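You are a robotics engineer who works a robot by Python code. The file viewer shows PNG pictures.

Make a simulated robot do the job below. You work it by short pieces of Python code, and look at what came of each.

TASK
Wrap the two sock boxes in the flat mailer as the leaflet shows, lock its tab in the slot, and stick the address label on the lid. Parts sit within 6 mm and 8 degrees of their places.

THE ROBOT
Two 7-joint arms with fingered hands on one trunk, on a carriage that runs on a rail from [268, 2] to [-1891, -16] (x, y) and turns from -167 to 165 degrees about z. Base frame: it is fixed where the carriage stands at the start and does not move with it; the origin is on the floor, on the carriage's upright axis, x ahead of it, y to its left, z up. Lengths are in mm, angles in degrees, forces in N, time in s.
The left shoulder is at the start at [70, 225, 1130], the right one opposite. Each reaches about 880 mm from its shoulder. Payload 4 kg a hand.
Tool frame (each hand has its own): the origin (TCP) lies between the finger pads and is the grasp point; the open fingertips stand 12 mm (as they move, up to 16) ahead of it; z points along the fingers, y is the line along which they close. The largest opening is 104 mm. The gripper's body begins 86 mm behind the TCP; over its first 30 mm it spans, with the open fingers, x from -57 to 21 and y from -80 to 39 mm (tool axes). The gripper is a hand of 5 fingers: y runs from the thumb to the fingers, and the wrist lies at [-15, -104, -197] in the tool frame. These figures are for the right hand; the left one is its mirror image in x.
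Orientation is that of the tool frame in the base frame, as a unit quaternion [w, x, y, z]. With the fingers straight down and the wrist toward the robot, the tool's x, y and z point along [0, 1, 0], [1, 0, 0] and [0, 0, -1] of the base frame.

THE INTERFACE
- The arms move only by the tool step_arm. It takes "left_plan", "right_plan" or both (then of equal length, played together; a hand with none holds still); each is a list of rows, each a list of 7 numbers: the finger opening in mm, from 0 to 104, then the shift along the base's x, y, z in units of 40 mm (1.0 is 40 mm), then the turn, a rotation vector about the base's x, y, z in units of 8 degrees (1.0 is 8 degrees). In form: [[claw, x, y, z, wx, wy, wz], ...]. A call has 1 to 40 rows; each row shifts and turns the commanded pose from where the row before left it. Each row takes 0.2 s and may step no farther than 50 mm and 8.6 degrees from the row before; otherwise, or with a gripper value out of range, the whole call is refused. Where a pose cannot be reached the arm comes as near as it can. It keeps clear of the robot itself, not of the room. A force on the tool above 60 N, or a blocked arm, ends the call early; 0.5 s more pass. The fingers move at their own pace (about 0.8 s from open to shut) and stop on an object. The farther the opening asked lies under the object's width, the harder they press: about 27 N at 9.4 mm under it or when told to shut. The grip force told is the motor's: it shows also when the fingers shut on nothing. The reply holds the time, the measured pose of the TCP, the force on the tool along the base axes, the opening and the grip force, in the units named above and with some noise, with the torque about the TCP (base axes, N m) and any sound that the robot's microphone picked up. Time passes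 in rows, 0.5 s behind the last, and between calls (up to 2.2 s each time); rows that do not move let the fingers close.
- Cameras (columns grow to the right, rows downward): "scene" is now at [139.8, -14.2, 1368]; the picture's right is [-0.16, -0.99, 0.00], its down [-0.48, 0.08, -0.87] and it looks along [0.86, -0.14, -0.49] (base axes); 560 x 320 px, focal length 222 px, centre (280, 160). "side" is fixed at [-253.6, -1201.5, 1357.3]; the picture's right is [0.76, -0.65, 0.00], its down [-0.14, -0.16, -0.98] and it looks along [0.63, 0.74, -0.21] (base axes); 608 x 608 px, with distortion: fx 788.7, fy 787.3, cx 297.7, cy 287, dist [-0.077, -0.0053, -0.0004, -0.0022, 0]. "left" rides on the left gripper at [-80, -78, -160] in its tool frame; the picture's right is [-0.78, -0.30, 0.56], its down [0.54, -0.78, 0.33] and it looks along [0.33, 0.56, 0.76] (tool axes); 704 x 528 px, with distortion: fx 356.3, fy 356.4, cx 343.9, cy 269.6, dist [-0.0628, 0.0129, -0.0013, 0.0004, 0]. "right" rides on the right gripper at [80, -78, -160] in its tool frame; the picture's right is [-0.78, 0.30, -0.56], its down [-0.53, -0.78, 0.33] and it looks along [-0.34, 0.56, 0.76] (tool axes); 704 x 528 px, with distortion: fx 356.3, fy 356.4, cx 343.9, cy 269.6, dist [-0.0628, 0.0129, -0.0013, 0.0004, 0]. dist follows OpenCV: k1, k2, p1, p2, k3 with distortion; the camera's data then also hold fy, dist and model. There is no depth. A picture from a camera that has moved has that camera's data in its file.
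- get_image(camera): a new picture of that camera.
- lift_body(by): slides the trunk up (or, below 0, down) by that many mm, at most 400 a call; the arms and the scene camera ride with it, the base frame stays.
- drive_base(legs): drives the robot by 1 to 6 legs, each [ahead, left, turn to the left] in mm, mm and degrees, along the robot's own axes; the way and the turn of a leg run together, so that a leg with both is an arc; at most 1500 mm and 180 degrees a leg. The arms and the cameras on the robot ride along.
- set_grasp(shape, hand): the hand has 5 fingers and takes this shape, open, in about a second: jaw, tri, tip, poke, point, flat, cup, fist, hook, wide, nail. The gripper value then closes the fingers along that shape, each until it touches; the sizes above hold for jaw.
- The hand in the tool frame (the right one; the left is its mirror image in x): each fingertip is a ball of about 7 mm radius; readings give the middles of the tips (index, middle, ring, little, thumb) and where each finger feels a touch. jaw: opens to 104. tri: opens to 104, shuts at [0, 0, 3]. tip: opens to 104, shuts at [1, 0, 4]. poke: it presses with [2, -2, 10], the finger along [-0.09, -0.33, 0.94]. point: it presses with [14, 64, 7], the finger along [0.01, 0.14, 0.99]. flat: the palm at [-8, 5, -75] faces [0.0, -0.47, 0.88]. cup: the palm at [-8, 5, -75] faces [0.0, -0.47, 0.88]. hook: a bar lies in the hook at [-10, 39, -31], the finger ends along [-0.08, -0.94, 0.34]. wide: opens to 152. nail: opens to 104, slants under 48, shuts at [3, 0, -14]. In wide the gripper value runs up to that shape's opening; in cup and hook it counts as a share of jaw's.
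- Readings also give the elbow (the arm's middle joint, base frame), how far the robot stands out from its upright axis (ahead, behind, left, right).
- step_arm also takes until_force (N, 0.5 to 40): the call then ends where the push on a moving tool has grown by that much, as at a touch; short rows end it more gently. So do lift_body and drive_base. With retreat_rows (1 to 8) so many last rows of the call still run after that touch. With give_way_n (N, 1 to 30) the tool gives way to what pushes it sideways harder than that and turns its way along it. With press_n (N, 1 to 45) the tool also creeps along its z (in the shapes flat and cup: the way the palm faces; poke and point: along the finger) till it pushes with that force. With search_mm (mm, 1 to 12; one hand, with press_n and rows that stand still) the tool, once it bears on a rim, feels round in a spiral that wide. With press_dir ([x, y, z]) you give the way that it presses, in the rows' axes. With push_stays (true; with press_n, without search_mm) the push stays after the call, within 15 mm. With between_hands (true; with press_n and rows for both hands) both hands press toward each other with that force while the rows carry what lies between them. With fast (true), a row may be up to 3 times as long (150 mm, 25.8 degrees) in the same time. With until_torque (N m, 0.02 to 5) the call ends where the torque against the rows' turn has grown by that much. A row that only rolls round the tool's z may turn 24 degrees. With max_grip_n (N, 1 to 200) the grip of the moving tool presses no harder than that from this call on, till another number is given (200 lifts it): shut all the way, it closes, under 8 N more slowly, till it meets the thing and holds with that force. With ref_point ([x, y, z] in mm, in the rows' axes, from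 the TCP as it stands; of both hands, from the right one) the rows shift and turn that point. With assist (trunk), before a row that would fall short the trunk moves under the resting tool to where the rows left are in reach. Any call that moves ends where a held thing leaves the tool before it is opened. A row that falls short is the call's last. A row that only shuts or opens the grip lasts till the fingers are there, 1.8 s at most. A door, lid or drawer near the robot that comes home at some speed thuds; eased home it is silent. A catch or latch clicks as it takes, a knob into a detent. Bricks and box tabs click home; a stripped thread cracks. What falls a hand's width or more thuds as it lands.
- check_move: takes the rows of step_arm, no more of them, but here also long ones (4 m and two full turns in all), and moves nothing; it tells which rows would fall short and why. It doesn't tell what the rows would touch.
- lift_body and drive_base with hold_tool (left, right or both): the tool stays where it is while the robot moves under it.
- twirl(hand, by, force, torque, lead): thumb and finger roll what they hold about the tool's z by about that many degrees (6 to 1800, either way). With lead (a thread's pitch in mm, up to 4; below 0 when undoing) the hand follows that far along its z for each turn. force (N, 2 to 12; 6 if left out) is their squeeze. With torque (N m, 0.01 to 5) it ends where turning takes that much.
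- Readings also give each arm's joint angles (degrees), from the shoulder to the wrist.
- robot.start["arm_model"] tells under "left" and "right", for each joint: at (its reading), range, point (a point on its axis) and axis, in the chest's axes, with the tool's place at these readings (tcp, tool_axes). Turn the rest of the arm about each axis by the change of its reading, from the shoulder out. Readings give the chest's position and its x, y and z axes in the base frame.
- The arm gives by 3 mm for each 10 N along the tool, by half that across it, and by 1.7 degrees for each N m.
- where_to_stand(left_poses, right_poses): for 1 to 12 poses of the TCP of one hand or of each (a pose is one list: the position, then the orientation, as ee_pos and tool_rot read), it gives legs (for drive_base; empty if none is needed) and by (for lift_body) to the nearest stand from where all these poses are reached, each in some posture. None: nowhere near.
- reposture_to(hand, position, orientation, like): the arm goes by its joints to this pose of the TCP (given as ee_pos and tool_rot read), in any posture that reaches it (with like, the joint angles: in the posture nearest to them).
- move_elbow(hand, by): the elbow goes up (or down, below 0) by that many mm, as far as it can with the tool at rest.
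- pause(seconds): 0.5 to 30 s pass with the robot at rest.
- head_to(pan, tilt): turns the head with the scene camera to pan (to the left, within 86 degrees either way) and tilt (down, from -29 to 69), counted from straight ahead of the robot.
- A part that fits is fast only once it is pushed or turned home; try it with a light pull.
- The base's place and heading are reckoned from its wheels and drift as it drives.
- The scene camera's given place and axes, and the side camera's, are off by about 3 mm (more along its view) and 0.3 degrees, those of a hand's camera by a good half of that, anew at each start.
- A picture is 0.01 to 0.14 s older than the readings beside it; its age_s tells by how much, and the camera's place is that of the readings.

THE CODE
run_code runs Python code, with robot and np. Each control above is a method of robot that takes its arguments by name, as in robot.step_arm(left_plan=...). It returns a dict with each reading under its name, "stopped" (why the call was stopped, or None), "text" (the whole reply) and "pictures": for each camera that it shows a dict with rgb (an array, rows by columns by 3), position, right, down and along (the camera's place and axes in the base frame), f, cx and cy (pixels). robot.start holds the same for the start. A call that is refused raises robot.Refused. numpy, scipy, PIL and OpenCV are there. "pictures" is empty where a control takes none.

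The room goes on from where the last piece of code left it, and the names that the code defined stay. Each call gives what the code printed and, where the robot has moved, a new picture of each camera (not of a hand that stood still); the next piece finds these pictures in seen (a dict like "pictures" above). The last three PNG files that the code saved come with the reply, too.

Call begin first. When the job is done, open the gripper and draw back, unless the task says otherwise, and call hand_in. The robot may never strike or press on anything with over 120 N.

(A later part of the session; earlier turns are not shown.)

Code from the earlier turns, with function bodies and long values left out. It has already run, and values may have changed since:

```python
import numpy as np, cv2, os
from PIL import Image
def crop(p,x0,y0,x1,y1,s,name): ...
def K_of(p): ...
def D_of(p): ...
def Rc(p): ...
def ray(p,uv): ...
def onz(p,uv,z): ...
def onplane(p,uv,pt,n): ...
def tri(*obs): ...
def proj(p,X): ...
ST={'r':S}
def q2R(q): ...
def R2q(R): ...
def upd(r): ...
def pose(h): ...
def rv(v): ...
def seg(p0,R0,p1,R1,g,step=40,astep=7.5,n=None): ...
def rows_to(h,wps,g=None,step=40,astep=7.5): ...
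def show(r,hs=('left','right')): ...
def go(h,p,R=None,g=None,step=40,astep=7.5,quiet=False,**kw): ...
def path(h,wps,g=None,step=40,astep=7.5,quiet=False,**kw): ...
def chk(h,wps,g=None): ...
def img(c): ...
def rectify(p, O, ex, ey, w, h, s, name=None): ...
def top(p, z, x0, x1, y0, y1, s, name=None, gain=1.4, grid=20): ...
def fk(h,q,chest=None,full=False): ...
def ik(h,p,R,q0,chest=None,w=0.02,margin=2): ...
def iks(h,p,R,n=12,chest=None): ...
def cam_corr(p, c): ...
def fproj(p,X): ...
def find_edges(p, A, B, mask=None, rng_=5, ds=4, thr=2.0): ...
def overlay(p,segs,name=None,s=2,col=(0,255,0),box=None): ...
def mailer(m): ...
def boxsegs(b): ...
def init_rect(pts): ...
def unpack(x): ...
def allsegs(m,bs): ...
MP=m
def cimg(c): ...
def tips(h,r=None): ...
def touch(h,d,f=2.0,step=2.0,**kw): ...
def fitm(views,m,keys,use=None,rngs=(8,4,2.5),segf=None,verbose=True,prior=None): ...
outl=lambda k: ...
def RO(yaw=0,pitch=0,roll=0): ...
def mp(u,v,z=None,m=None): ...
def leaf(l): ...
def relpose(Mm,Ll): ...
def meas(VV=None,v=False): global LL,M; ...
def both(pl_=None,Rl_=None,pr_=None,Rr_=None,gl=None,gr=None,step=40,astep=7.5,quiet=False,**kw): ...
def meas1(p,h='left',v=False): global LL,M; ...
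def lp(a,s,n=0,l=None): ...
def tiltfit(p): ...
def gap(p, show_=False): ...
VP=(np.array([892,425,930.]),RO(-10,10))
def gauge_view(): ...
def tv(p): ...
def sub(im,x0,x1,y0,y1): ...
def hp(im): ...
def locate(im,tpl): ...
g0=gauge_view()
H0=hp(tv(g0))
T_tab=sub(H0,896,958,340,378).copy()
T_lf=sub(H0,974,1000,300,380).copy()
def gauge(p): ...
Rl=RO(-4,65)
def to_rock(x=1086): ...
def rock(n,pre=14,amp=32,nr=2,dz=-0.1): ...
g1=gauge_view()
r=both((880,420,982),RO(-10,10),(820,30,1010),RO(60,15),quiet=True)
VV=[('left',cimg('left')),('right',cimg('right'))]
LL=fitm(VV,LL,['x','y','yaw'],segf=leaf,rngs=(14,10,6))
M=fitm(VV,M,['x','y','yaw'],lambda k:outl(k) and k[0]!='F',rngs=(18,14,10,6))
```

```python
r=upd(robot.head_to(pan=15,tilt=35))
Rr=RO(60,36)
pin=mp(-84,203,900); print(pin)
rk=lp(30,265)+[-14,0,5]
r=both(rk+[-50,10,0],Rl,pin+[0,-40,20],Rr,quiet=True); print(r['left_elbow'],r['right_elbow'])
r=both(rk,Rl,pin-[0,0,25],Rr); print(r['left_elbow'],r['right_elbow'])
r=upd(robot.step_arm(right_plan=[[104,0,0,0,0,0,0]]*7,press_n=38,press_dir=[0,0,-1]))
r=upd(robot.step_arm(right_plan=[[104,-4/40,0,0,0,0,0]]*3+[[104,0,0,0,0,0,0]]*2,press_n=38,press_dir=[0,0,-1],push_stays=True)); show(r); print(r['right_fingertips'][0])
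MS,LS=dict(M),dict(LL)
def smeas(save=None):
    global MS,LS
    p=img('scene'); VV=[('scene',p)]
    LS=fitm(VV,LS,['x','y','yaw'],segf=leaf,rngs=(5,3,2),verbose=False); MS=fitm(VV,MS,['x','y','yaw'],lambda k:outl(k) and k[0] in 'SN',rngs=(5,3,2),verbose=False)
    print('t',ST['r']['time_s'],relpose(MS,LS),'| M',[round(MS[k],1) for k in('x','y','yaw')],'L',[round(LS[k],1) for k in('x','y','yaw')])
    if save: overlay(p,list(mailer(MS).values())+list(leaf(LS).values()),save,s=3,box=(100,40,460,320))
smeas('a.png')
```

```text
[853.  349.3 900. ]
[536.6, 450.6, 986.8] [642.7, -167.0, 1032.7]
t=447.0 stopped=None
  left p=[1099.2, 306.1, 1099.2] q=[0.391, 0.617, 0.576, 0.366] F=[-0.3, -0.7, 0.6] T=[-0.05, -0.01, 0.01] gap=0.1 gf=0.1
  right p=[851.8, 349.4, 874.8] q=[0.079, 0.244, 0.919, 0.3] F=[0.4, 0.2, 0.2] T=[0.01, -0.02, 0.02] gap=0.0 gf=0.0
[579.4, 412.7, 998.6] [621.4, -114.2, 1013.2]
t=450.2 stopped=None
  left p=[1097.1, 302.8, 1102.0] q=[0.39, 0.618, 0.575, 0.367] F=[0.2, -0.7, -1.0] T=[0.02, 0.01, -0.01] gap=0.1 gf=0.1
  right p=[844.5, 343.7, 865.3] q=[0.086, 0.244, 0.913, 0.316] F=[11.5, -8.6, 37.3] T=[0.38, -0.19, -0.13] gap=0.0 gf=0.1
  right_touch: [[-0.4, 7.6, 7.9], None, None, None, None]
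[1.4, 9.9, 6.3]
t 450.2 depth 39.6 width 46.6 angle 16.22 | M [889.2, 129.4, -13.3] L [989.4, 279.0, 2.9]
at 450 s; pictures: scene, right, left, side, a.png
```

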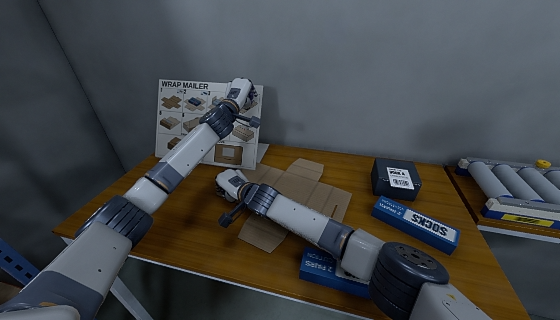

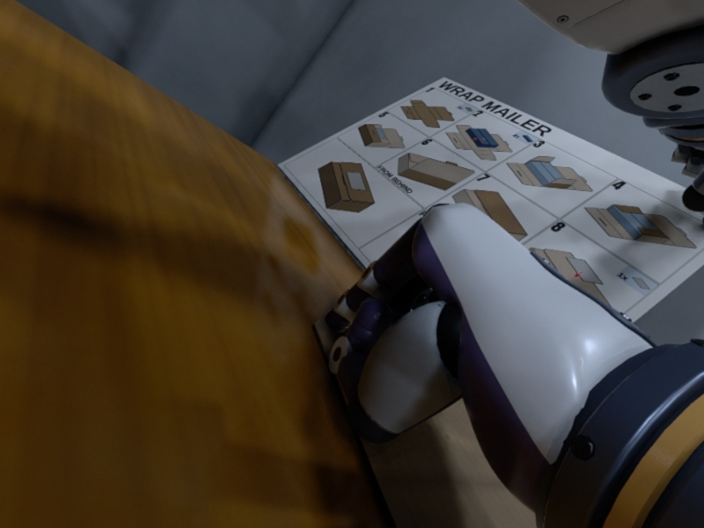

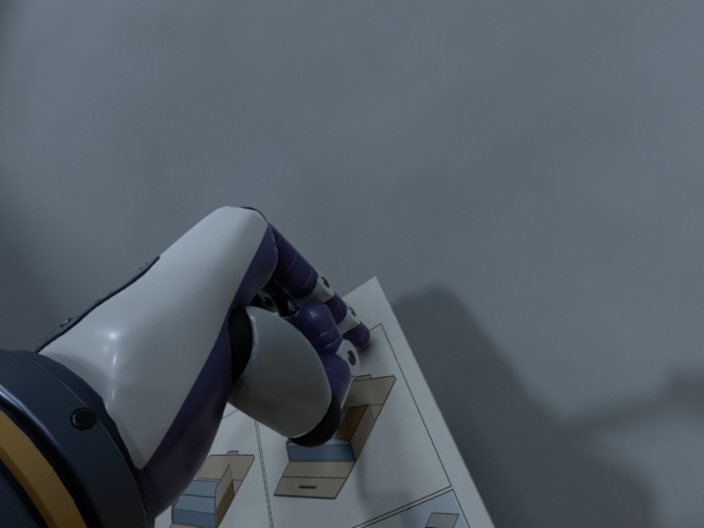

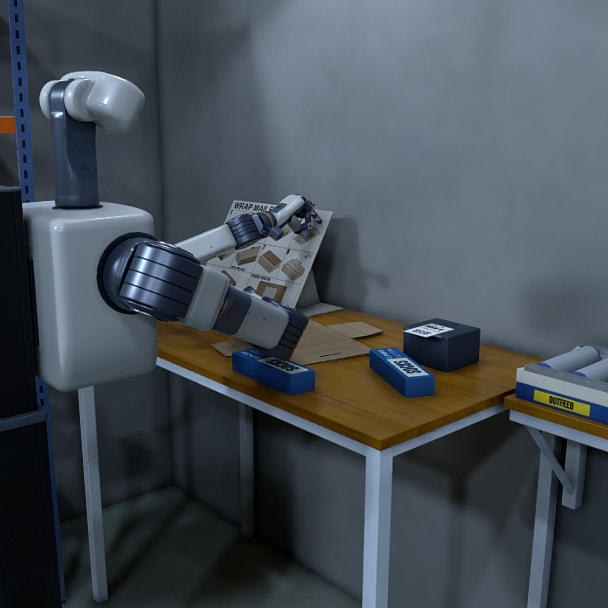

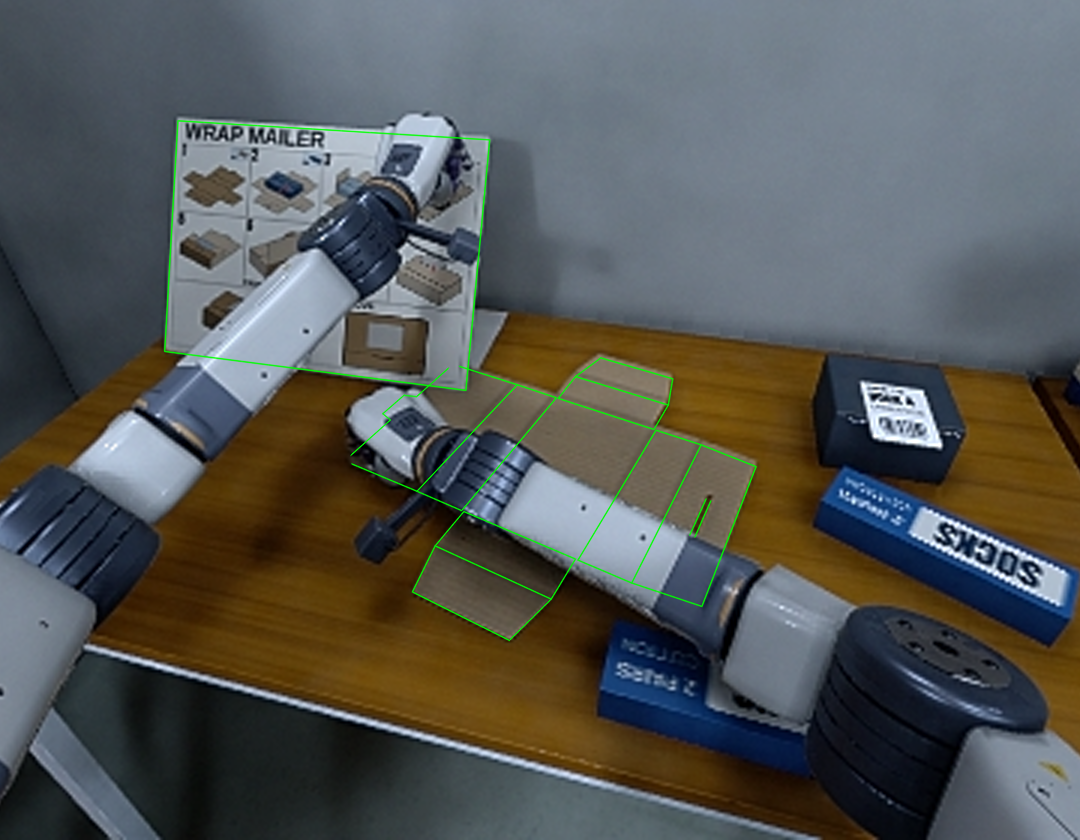

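```python
def bias(fx,fy,n=2,N=38):
    for i in range(n):
        F=ST['r']['right_wrist_force']; dx=-np.clip((fx-F[0])/2.5,-4,4); dy=-np.clip((fy-F[1])/2.5,-4,4)
        r=upd(robot.step_arm(right_plan=[[104,dx/40,dy/40,0,0,0,0]]+[[104,0,0,0,0,0,0]]*2,press_n=N,press_dir=[0,0,-1],push_stays=True))
    print('  bias',r['right_ee_pos'],r['right_wrist_force'],r['right_fingertips'][0])
def rock(n,pre=14,amp=32,nr=2,dz=-0.1,back=0):
    R_=lambda d:[104,d/40,0,dz*d/40,0,0,0]
    cyc=[R_(amp/nr)]*nr+[R_(0)]+[R_(-amp/nr)]*nr+[R_(0)]
    r=upd(robot.step_arm(left_plan=[R_(pre)]+cyc*n+[R_(-pre-back)]+[R_(0)]))
    print('  rock',r['time_s'],r['stopped'],r['left_ee_pos'],r['left_wrist_force'],'|',r['right_ee_pos'],r['right_wrist_force']); return r
bias(12,4); smeas()
for i in range(2):
    r=rock(6); smeas('a.png')
    if r['stopped']: break
    bias(12,4,1)
```

```text
bias [841.1, 340.6, 862.3] [11.1, -1.9, 37.1] [0.2, 13.3, 6.0]
t 452.2 depth 40.4 width 47.1 angle 16.15 | M [889.3, 129.4, -13.3] L [988.6, 278.7, 2.8]
  rock 461.6 None [1097.4, 306.6, 1097.8] [0.1, 0.8, -0.3] | [831.0, 342.6, 866.1] [-6.8, -4.7, 35.4]
t 461.6 depth 4.1 width 48.6 angle 15.16 | M [879.2, 134.8, -10.3] L [1005.9, 281.2, 4.9]
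  bias [829.6, 341.4, 861.9] [-0.7, -0.6, 35.5] [0.8, 4.1, 3.5]
  rock 471.1 None [1101.2, 306.4, 1098.4] [-0.4, -0.8, 0.0] | [828.3, 341.2, 865.9] [1.6, 1.6, 39.9]
t 471.1 depth 0.0 width 48.8 angle 14.46 | M [874.3, 139.0, -10.5] L [1005.5, 284.2, 4.0]
  bias [827.7, 340.5, 864.9] [7.0, 3.2, 38.4] [2.3, 2.7, 3.8]
at 472 s; pictures: scene, right, left, side, a.png
```

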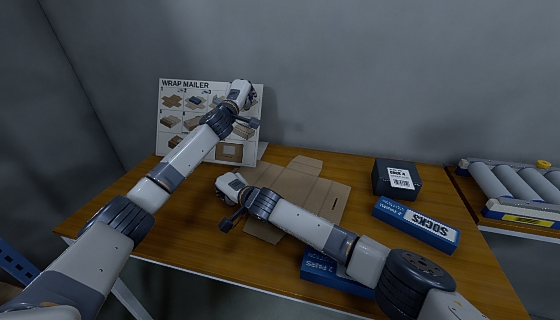

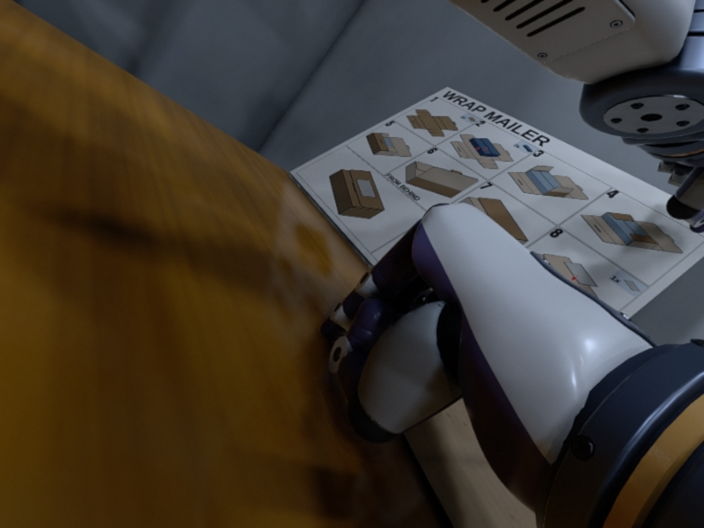

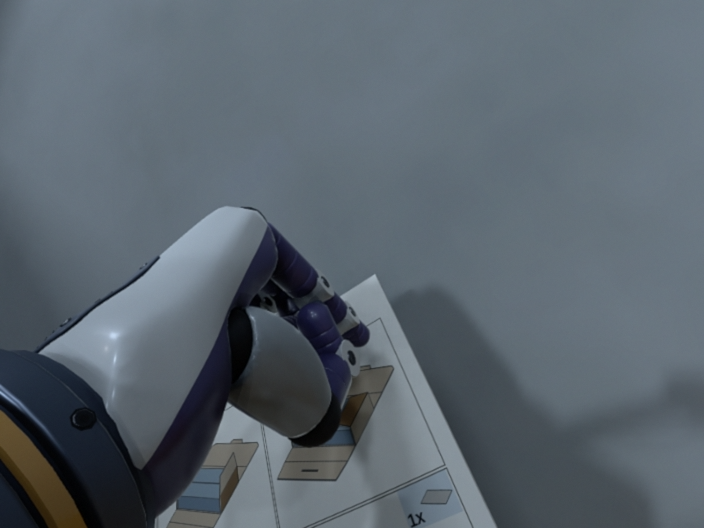

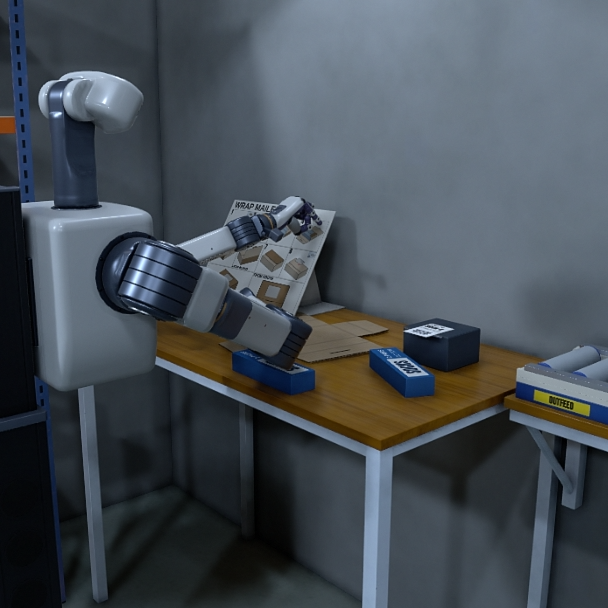

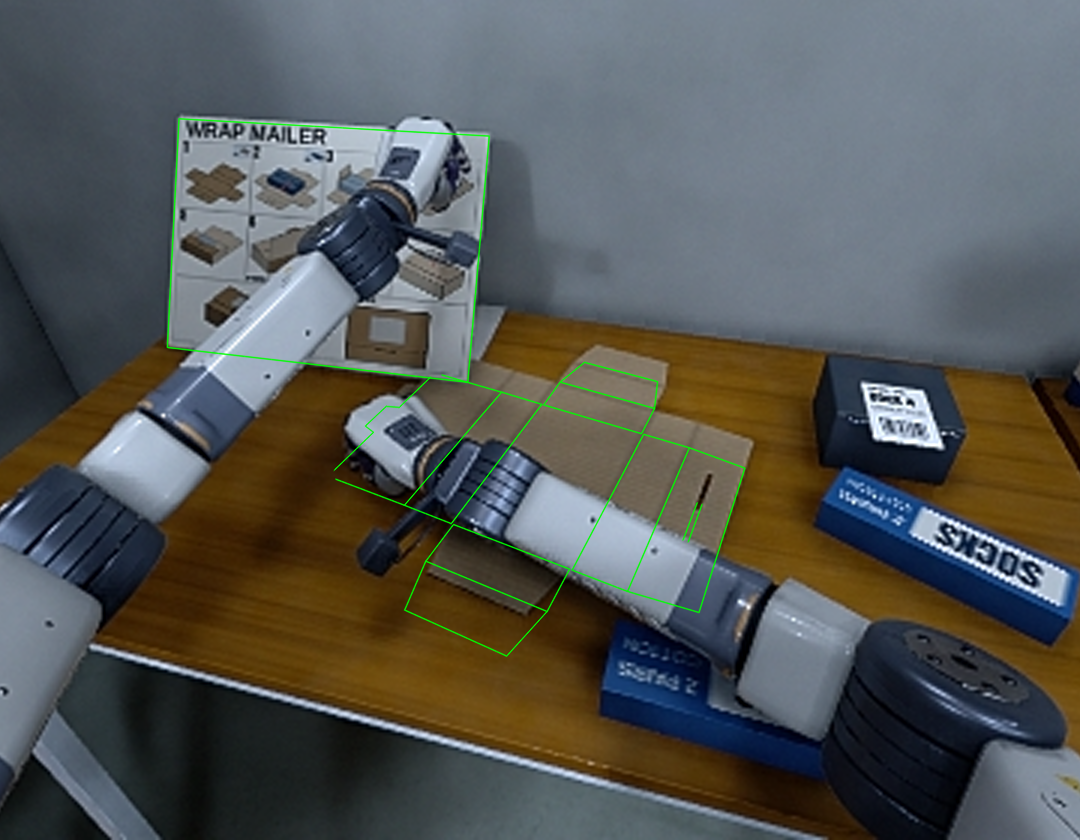

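```python
def look():
    p,R=pose('right')
    if p[2]<900: upd(robot.step_arm(right_plan=[[104,0,0,12/40,0,0,0]]*5))
    p,R=pose('left')
    if p[0]>1000: go('left',p+[-70,10,0],R,quiet=True)
    both((880,420,982),RO(-10,10),(820,30,1010),RO(60,15),quiet=True)
    return [('left',cimg('left')),('right',cimg('right'))]
def slotpose(p,uv1,uv2):
    a=onz(p,uv1,863);b=onz(p,uv2,863);yaw=np.degrees(np.arctan2(*(b-a)[1::-1]));c=(a+b)/2+rv([0,0,yaw])@np.array([0,63.75+52.7+31,0]);return dict(x=c[0],y=c[1],yaw=yaw)
VV=look()
top(VV[1][1],863,620,1200,-80,760,1.6,'b.png',grid=40)
top(VV[0][1],866,840,1080,220,420,4,'a.png')
```

```text
at 478 s; pictures: scene, right, left, side, b.png, a.png
```

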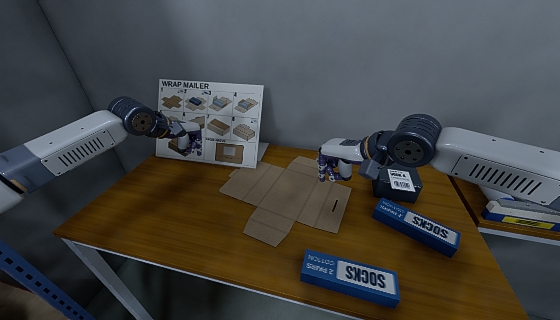

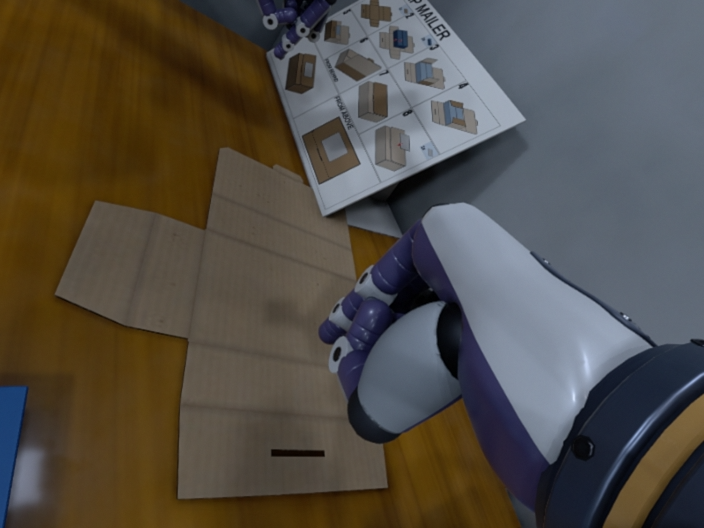

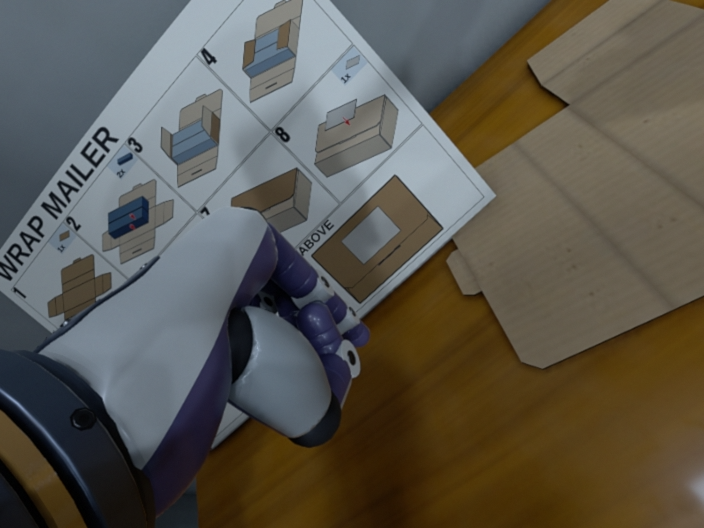

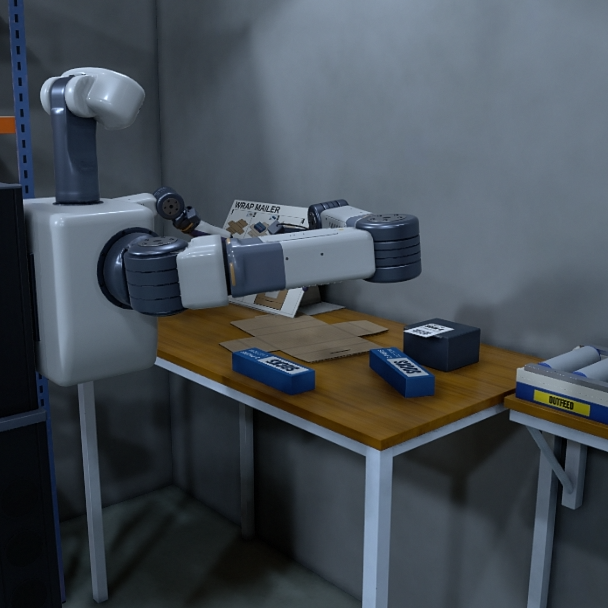

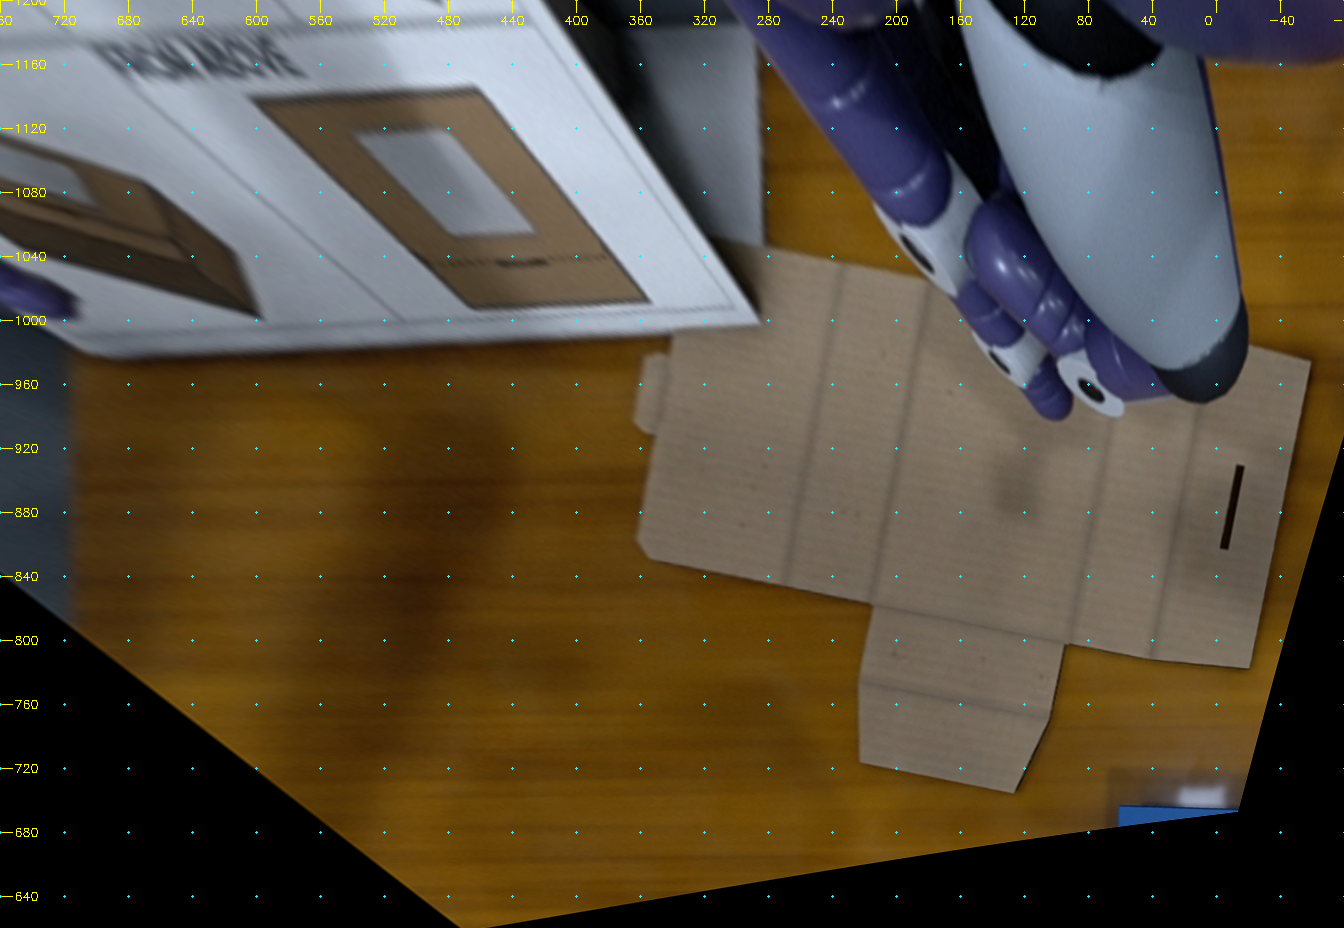

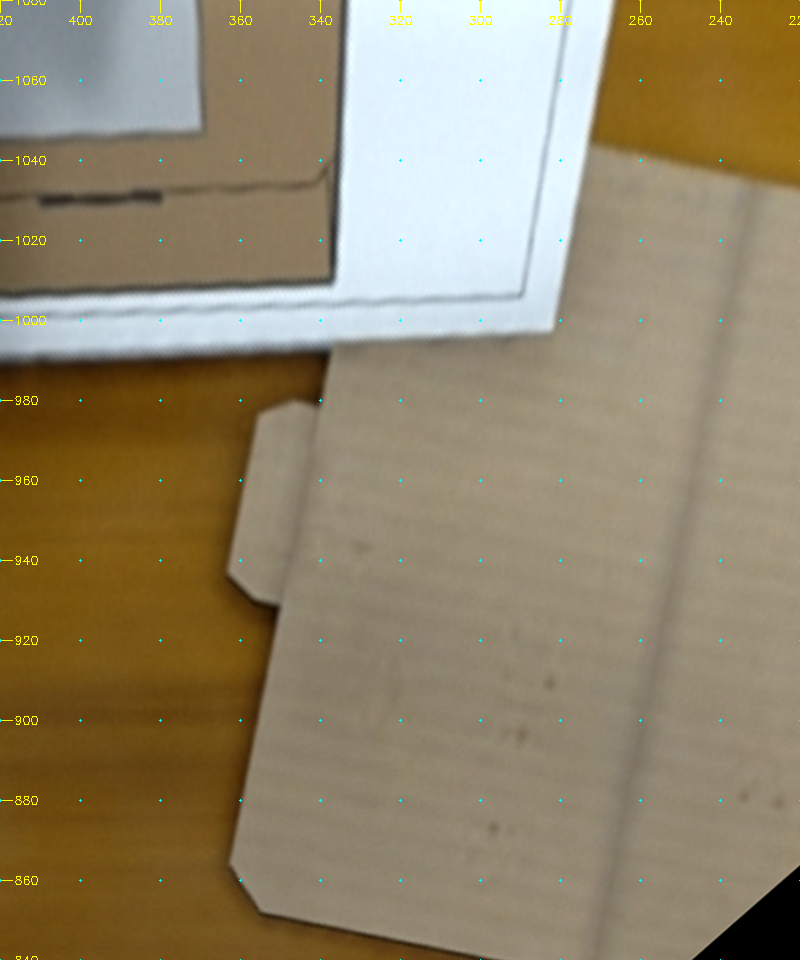

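```python
M.update(x=912,y=133,yaw=-10.7);LL.update(x=994,y=281,yaw=2.9)
def meas2(VV):
    global LL,M
    LL=fitm(VV,LL,['x','y','yaw'],segf=leaf,rngs=(14,10,6),verbose=False); M=fitm(VV,M,['x','y','yaw'],lambda k:outl(k) and k[0]!='F',rngs=(18,14,10,6),verbose=False); meas(VV)
meas2(VV)
Rr=RO(65,30); Rl=RO(0,62)
pin=mp(-62,180,900); rk=lp(110,235)+[-15,0,5]; print(pin,rk)
r=both(rk+[-50,0,0],Rl,pin+[0,-40,20],Rr,quiet=True)
r=both(rk,Rl,pin-[0,0,23],Rr); print(r['left_elbow'],r['right_elbow'])
r=upd(robot.step_arm(right_plan=[[104,0,0,0,0,0,0]]*7,press_n=40,press_dir=[0,0,-1],push_stays=True)); show(r)
sc=[img('scene')]
r=upd(robot.step_arm(left_plan=[[104,8/40,0,-0.8/40,0,0,0]]*5)); show(r); sc.append(img('scene'))
for i in range(4):
    r=upd(robot.step_arm(right_plan=[[104,0,2.5/40,0,0,0,0]]*2,press_n=40,press_dir=[0,0,-1],push_stays=True)); print(r['right_ee_pos'],r['right_wrist_force'],r['right_fingertips'][0],'|',r['left_wrist_force'])
sc.append(img('scene'))
Image.fromarray(np.hstack([cv2.resize(p['rgb'][130:270,200:370],None,fx=3,fy=3,interpolation=cv2.INTER_CUBIC) for p in sc])).save('a.png')
```

```text
t 478.4 depth 49.4 width 55.3 angle 13.70 | M [911.4, 134.9, -11.2, 7.5, -11.8] L [994.7, 281.5, 2.5]
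[885.6 323.5 900. ] [1094.6  396.6 1070.6]
t=482.2 stopped=None
  left p=[1093.8, 396.8, 1069.6] q=[0.363, 0.607, 0.607, 0.363] F=[0.1, -0.8, 0.1] T=[-0.03, 0.05, 0.01] gap=0.1 gf=0.1
  right p=[887.2, 321.6, 877.2] q=[0.06, 0.207, 0.943, 0.253] F=[0.4, -0.2, 0.3] T=[0.02, -0.02, -0.02] gap=0.0 gf=0.2
[557.7, 439.5, 1005.3] [628.1, -108.7, 1034.7]
t=484.2 stopped=None
  left p=[1090.5, 393.4, 1074.2] q=[0.364, 0.607, 0.604, 0.367] F=[0.1, 0.0, 0.2] T=[0.0, -0.01, -0.04] gap=0.1 gf=0.0
  right p=[886.5, 321.6, 870.2] q=[0.063, 0.206, 0.938, 0.27] F=[-2.8, -6.5, 38.8] T=[0.25, 0.06, 0.01] gap=0.0 gf=0.1
  right_touch: [[4.6, 1.9, 8.0], None, None, None, None]
t=486.3 stopped=None
  left p=[1116.7, 396.5, 1086.9] q=[0.367, 0.605, 0.603, 0.367] F=[-27.7, 5.5, 15.5] T=[-0.06, 0.31, -0.23] gap=0.1 gf=0.1
  right p=[888.1, 320.9, 868.3] q=[0.069, 0.209, 0.936, 0.273] F=[6.4, -4.3, 38.9] T=[0.56, -0.03, -0.12] gap=0.0 gf=0.1
  left_touch: [[-8.9, -11.3, 4.5], None, None, None, None]
  right_touch: [[6.8, 9.6, 8.7], None, None, None, None]
[884.0, 326.7, 870.3] [5.6, -4.6, 41.9] [0.9, 5.0, 4.2] | [-29.6, 4.5, 13.3]
[886.6, 330.1, 872.2] [11.0, -2.6, 41.9] [1.9, -0.1, 2.7] | [-34.1, 3.2, 10.3]
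[886.4, 334.1, 872.4] [11.5, -4.3, 41.5] [2.0, 0.4, 3.3] | [-35.4, 3.8, 8.5]
[891.4, 341.5, 879.1] [2.6, 4.5, 16.2] [3.6, -8.0, -0.3] | [-22.6, -3.4, 5.3]
at 492 s; hardest press of base, trunk or arm so far: 75 N; pictures: scene, right, left, side, a.png
```

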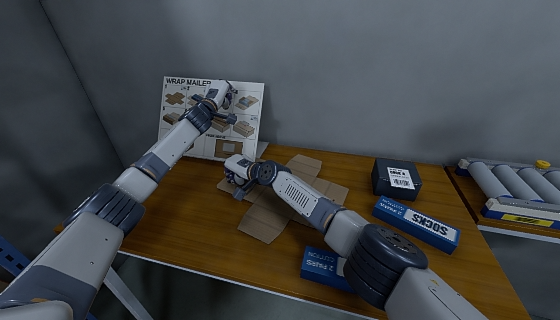

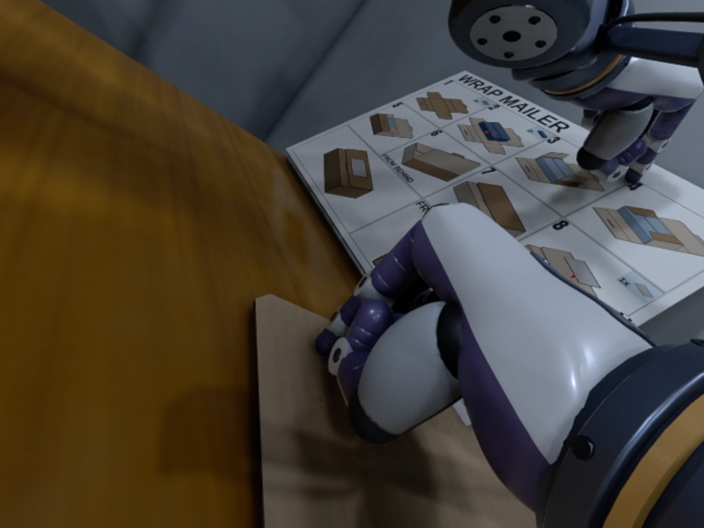

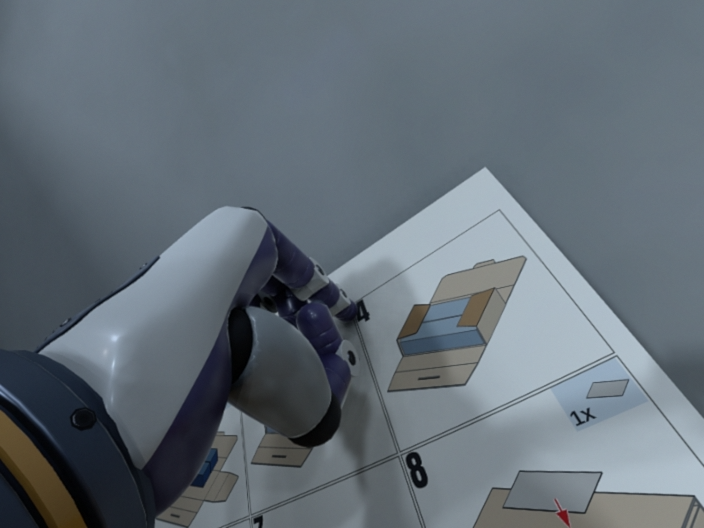

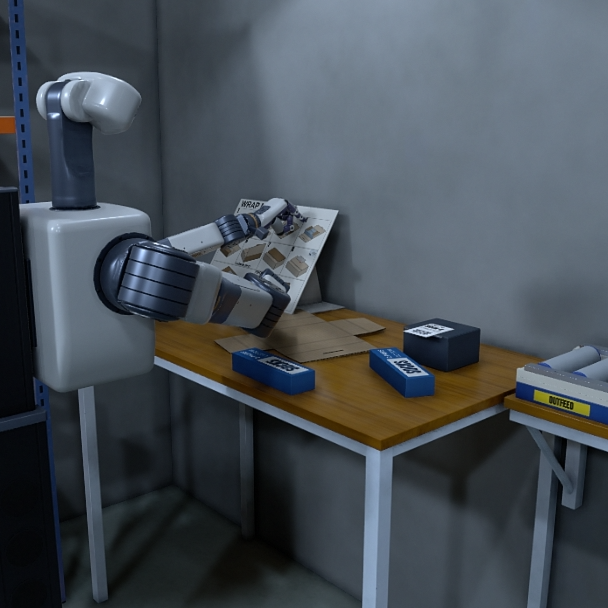

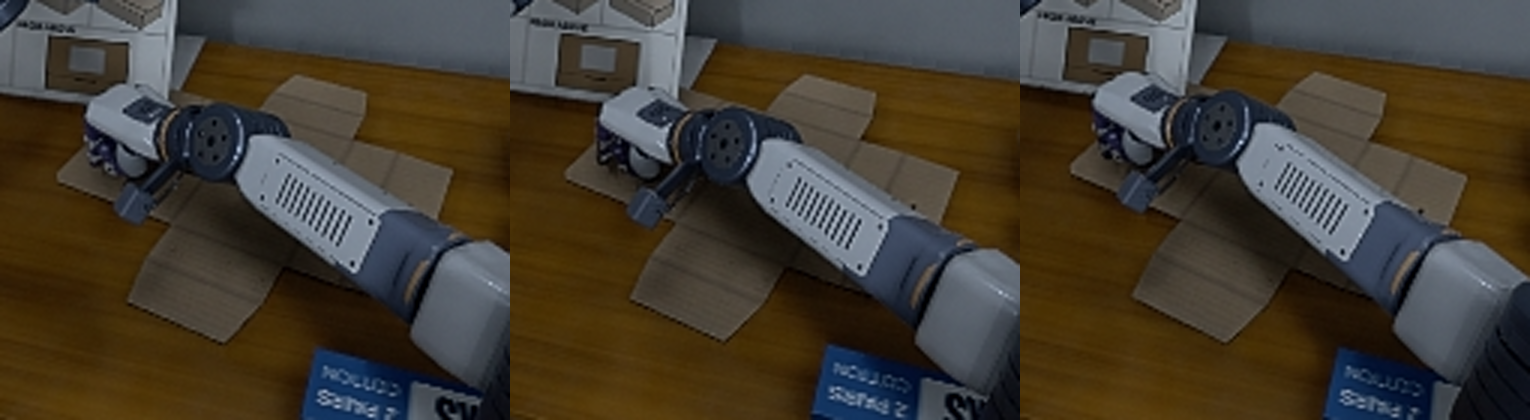

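```python
print(r['text'])
r=upd(robot.step_arm(right_plan=[[104,-2/40,-5/40,3/40,0,0,0]]*6,left_plan=[[104,-10/40,0,0,0,0,0]]*6)); show(r); print(r['right_joint angles'],r['right_elbow'])
VV=look(); meas2(VV); print(ST['r']['right_joint angles'])
top(VV[0][1],866,840,1080,220,420,4,'a.png')
```

```text
time_s: 491.4
left_ee_pos: [1114.3, 395.5, 1083.7]
left_tool_rot: [0.371, 0.608, 0.599, 0.365]
left_wrist_force: [-22.6, -3.4, 5.3]
left_wrist_torque: [0.03, -0.32, -0.11]
left_finger_gap: 0.1
left_finger_force: 0.0
left_shape: poke
left_fingertips: [[0.0, 13.4, 5.6], [9.8, -4.3, -46.5], [25.1, -7.3, -54.9], [37.4, -7.2, -61.4], [-5.8, -2.2, -41.3]]
left_touch: [[-2.7, 18.3, 12.8], -, -, -, -]
left_joint angles: [64.8, 37.7, -42.5, 54.2, -4.3, -4.3, 58.8]
left_elbow: [580.4, 423.7, 1024.9]
right_ee_pos: [891.4, 341.5, 879.1]
right_tool_rot: [0.067, 0.212, 0.934, 0.281]
right_wrist_force: [2.6, 4.5, 16.2]
right_wrist_torque: [0.05, 0.1, -0.03]
right_finger_gap: 0.0
right_finger_force: 0.1
right_shape: poke
right_fingertips: [[3.6, -8.0, -0.3], [-9.3, -4.4, -47.1], [-24.6, -8.2, -55.2], [-37.4, -9.0, -62.0], [5.8, -2.7, -40.8]]
right_touch: [[6.0, -6.7, 7.4], -, -, -, -]
right_joint angles: [68.5, -22.1, -73.0, 30.4, 99.7, -19.6, -44.2]
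right_elbow: [610.7, -74.4, 1022.6]
right joints allow a turn about the tool's z of: [0.0, 0.0]
the right upper arm leant on something, up to 78 N
trunk travel left (down, up): [-625.0, 315.0]
robot x, y, heading: [253.3, 3.3, 0.5]
stands out: [883.0, 2365.0, 499.0, 297.0]
chest position: [246.1, 1.6, 1129.7]
chest axes: [[1.0, -0.0017, 0.0058], [0.0017, 1.0, 0.0008], [-0.0058, -0.0008, 1.0]]
head pan, tilt: [15.0, 35.1]
hardest press of base, trunk or arm so far: 75 N
stops so far: 1
stopped in row 2 (right hand): the arm was blocked (upper arm on the robot's body); the commanded pose is now the measured one
t=493.7 stopped=None
  left p=[1066.0, 398.6, 1071.8] q=[0.364, 0.608, 0.605, 0.363] F=[0.6, -0.9, -0.6] T=[-0.01, -0.01, 0.03] gap=0.1 gf=0.0
  right p=[883.2, 307.3, 882.4] q=[0.065, 0.213, 0.936, 0.272] F=[0.6, 0.2, -0.3] T=[0.03, -0.01, 0.03] gap=0.0 gf=0.0
[74.6, -10.8, -90.2, 49.0, 91.8, -13.1, -16.2] [644.0, -141.0, 1040.9]
t 498.1 depth 49.8 width 56.5 angle 13.68 | M [904.9, 145.4, -13.3, 11.7, -18.4] L [992.7, 287.8, 0.4]
[95.5, 34.1, -90.0, 101.5, 86.0, -40.4, 11.3]
at 498 s; hardest press of base, trunk or arm so far: 75 N; pictures: scene, right, left, side, a.png
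```

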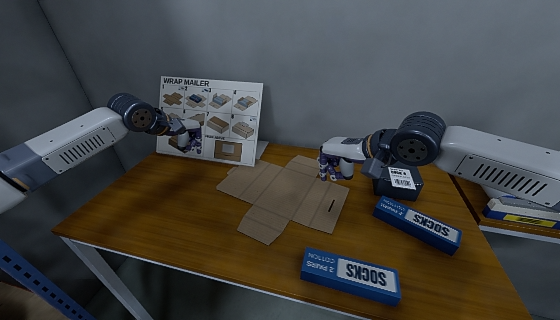

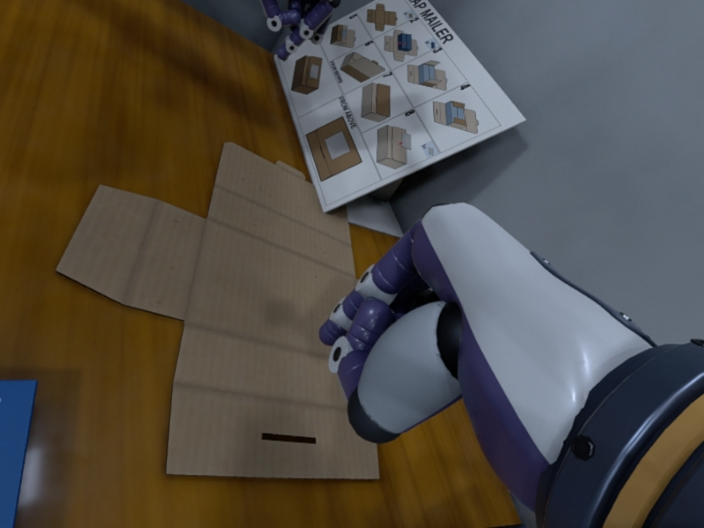

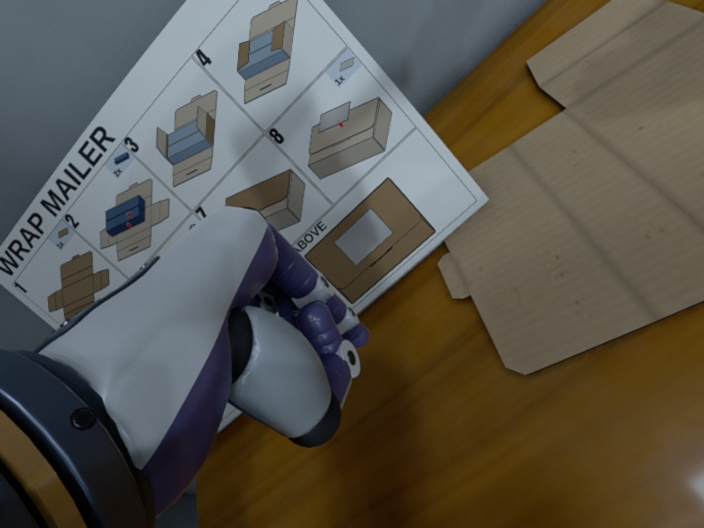

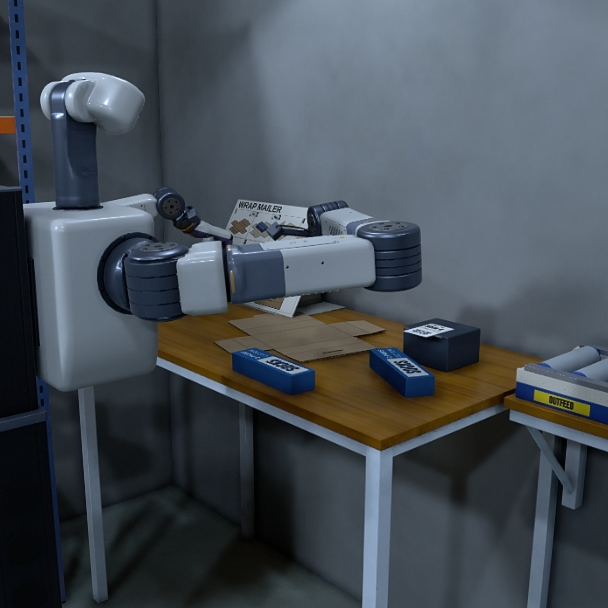

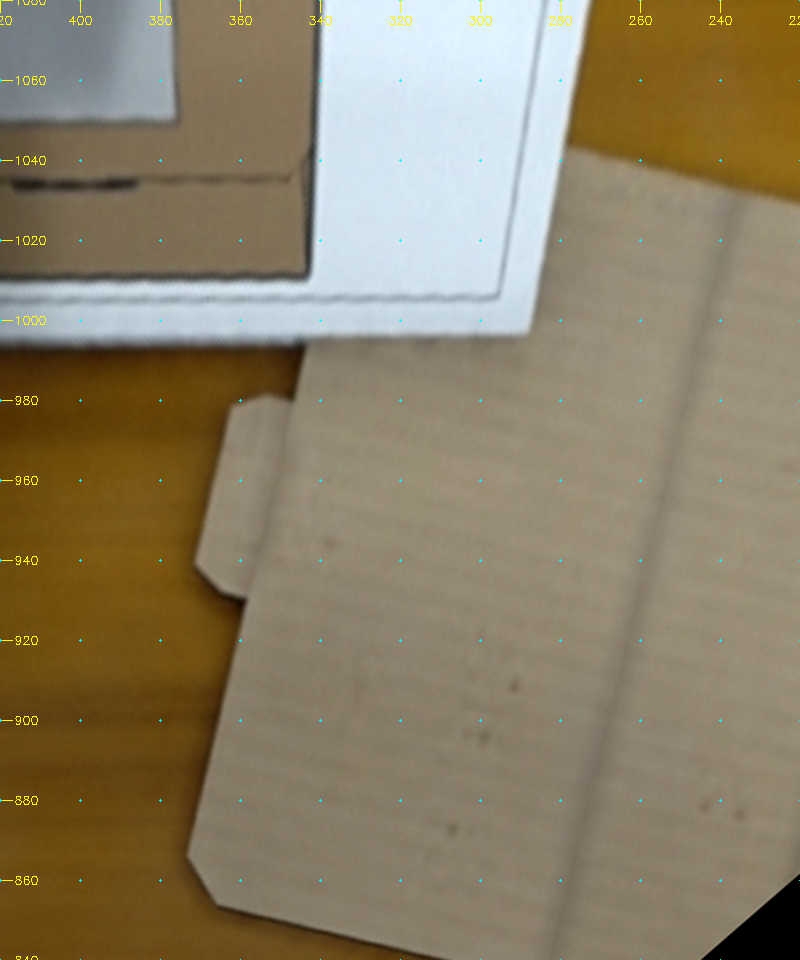

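```python
import inspect
from PIL import Image
for c in ['scene','side','left','right']:
    p=img(c)
    Image.fromarray(p['rgb']).save(f'{c}.png')
print(M); print(LL); print(MP)
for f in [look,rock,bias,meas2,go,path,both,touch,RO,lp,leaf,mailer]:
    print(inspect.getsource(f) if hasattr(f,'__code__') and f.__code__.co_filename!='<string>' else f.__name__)
```

```text
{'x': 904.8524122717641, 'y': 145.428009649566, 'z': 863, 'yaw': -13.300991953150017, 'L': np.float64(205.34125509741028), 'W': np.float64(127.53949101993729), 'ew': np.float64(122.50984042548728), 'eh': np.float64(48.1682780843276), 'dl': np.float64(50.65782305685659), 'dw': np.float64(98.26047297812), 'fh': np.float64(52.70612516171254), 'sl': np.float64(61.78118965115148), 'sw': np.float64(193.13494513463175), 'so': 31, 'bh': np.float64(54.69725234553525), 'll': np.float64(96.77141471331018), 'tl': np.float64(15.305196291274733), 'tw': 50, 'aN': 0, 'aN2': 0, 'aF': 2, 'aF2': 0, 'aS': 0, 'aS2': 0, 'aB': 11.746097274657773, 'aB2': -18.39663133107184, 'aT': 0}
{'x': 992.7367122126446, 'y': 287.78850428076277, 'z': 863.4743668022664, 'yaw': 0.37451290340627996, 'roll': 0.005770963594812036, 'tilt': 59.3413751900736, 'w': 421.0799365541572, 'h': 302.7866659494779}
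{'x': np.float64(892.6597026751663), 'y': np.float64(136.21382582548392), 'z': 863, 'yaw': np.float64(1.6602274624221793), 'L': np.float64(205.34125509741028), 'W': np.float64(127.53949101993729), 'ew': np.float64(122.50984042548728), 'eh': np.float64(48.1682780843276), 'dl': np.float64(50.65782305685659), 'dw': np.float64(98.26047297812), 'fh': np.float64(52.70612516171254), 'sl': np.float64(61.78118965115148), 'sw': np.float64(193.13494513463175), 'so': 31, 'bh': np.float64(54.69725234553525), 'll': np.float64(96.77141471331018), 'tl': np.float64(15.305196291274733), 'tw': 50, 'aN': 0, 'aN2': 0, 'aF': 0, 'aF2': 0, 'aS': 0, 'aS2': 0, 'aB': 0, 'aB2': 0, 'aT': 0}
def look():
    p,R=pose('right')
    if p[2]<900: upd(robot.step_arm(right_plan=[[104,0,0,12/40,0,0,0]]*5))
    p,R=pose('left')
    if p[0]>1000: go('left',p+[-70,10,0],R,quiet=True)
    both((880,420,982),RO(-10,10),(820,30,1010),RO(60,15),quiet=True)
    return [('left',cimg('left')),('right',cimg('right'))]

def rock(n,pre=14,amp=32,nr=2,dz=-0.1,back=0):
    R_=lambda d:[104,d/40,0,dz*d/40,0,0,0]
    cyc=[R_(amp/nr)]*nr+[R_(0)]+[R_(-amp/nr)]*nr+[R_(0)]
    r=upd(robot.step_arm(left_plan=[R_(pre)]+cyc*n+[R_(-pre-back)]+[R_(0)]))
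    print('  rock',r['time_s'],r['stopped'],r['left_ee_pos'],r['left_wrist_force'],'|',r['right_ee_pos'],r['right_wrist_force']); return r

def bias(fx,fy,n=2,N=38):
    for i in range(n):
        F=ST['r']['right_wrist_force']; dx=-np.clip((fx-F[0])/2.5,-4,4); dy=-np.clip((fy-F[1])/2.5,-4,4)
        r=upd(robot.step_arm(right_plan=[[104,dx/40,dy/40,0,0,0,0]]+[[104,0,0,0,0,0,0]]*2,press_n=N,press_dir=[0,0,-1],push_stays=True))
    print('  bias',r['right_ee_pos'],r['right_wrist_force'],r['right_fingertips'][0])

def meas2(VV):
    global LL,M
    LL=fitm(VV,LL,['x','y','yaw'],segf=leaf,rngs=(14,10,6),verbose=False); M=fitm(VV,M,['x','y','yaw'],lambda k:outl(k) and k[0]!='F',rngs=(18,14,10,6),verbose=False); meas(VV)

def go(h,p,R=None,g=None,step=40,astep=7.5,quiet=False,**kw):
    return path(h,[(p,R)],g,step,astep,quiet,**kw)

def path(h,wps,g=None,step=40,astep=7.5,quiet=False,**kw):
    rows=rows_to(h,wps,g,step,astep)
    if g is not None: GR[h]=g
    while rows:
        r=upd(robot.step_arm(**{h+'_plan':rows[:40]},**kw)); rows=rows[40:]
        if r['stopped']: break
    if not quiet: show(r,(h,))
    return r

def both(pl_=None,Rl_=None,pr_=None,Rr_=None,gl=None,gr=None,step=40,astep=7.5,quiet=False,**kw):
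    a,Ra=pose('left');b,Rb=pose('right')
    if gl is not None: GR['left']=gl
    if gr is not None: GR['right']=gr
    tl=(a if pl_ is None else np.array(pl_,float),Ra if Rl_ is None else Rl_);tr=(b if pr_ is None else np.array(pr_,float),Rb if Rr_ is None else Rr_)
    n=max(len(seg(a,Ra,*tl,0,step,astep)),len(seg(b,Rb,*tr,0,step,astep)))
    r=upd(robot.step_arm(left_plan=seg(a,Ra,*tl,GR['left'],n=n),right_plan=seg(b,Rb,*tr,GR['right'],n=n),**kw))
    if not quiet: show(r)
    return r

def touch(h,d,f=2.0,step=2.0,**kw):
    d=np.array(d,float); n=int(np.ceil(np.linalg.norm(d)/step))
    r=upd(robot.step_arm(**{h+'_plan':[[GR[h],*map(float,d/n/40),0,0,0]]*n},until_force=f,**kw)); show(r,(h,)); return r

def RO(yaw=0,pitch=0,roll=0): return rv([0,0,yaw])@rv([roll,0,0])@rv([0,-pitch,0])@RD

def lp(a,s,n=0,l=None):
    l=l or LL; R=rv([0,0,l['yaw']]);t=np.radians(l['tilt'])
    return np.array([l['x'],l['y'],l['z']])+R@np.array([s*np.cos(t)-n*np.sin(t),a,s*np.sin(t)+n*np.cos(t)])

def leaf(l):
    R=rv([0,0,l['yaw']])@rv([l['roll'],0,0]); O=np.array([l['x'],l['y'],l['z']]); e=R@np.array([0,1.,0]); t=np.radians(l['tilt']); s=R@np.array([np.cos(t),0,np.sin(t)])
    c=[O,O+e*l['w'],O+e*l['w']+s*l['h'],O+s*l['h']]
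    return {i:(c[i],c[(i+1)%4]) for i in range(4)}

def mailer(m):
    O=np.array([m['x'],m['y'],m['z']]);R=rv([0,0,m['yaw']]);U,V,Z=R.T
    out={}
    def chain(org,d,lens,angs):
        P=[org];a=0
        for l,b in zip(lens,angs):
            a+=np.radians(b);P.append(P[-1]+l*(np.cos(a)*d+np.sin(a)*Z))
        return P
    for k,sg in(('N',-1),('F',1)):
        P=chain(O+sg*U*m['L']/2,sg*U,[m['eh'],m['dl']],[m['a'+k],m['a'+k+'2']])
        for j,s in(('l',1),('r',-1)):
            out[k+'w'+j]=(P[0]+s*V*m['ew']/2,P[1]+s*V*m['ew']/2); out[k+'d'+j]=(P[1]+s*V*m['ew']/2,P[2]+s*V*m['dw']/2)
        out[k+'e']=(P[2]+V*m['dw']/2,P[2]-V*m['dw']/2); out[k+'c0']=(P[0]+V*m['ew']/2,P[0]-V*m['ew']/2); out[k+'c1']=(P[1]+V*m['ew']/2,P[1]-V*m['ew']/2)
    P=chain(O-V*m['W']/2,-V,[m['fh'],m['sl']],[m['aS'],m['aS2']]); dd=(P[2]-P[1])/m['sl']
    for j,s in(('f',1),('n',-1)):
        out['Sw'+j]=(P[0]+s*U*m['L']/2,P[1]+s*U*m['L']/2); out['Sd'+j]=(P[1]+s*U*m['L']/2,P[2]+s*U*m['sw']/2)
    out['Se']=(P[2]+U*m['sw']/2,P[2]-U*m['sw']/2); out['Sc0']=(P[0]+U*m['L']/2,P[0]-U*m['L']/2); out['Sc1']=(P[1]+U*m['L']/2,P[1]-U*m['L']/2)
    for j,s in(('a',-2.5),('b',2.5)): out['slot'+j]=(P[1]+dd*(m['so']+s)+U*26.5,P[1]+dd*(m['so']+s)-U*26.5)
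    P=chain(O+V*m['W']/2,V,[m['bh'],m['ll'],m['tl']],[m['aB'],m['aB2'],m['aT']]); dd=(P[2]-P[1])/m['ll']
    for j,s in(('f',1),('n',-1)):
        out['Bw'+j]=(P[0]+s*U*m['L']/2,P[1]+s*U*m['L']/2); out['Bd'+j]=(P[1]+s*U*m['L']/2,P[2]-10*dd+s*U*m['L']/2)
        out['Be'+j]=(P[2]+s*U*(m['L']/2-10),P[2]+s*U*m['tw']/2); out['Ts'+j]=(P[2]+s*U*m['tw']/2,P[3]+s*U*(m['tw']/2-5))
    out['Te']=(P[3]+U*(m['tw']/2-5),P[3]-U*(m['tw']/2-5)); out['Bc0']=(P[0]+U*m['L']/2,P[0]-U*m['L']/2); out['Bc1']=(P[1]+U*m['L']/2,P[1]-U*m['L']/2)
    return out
at 498 s; hardest press of base, trunk or arm so far: 75 N; pictures: side.png, left.png, right.png
```

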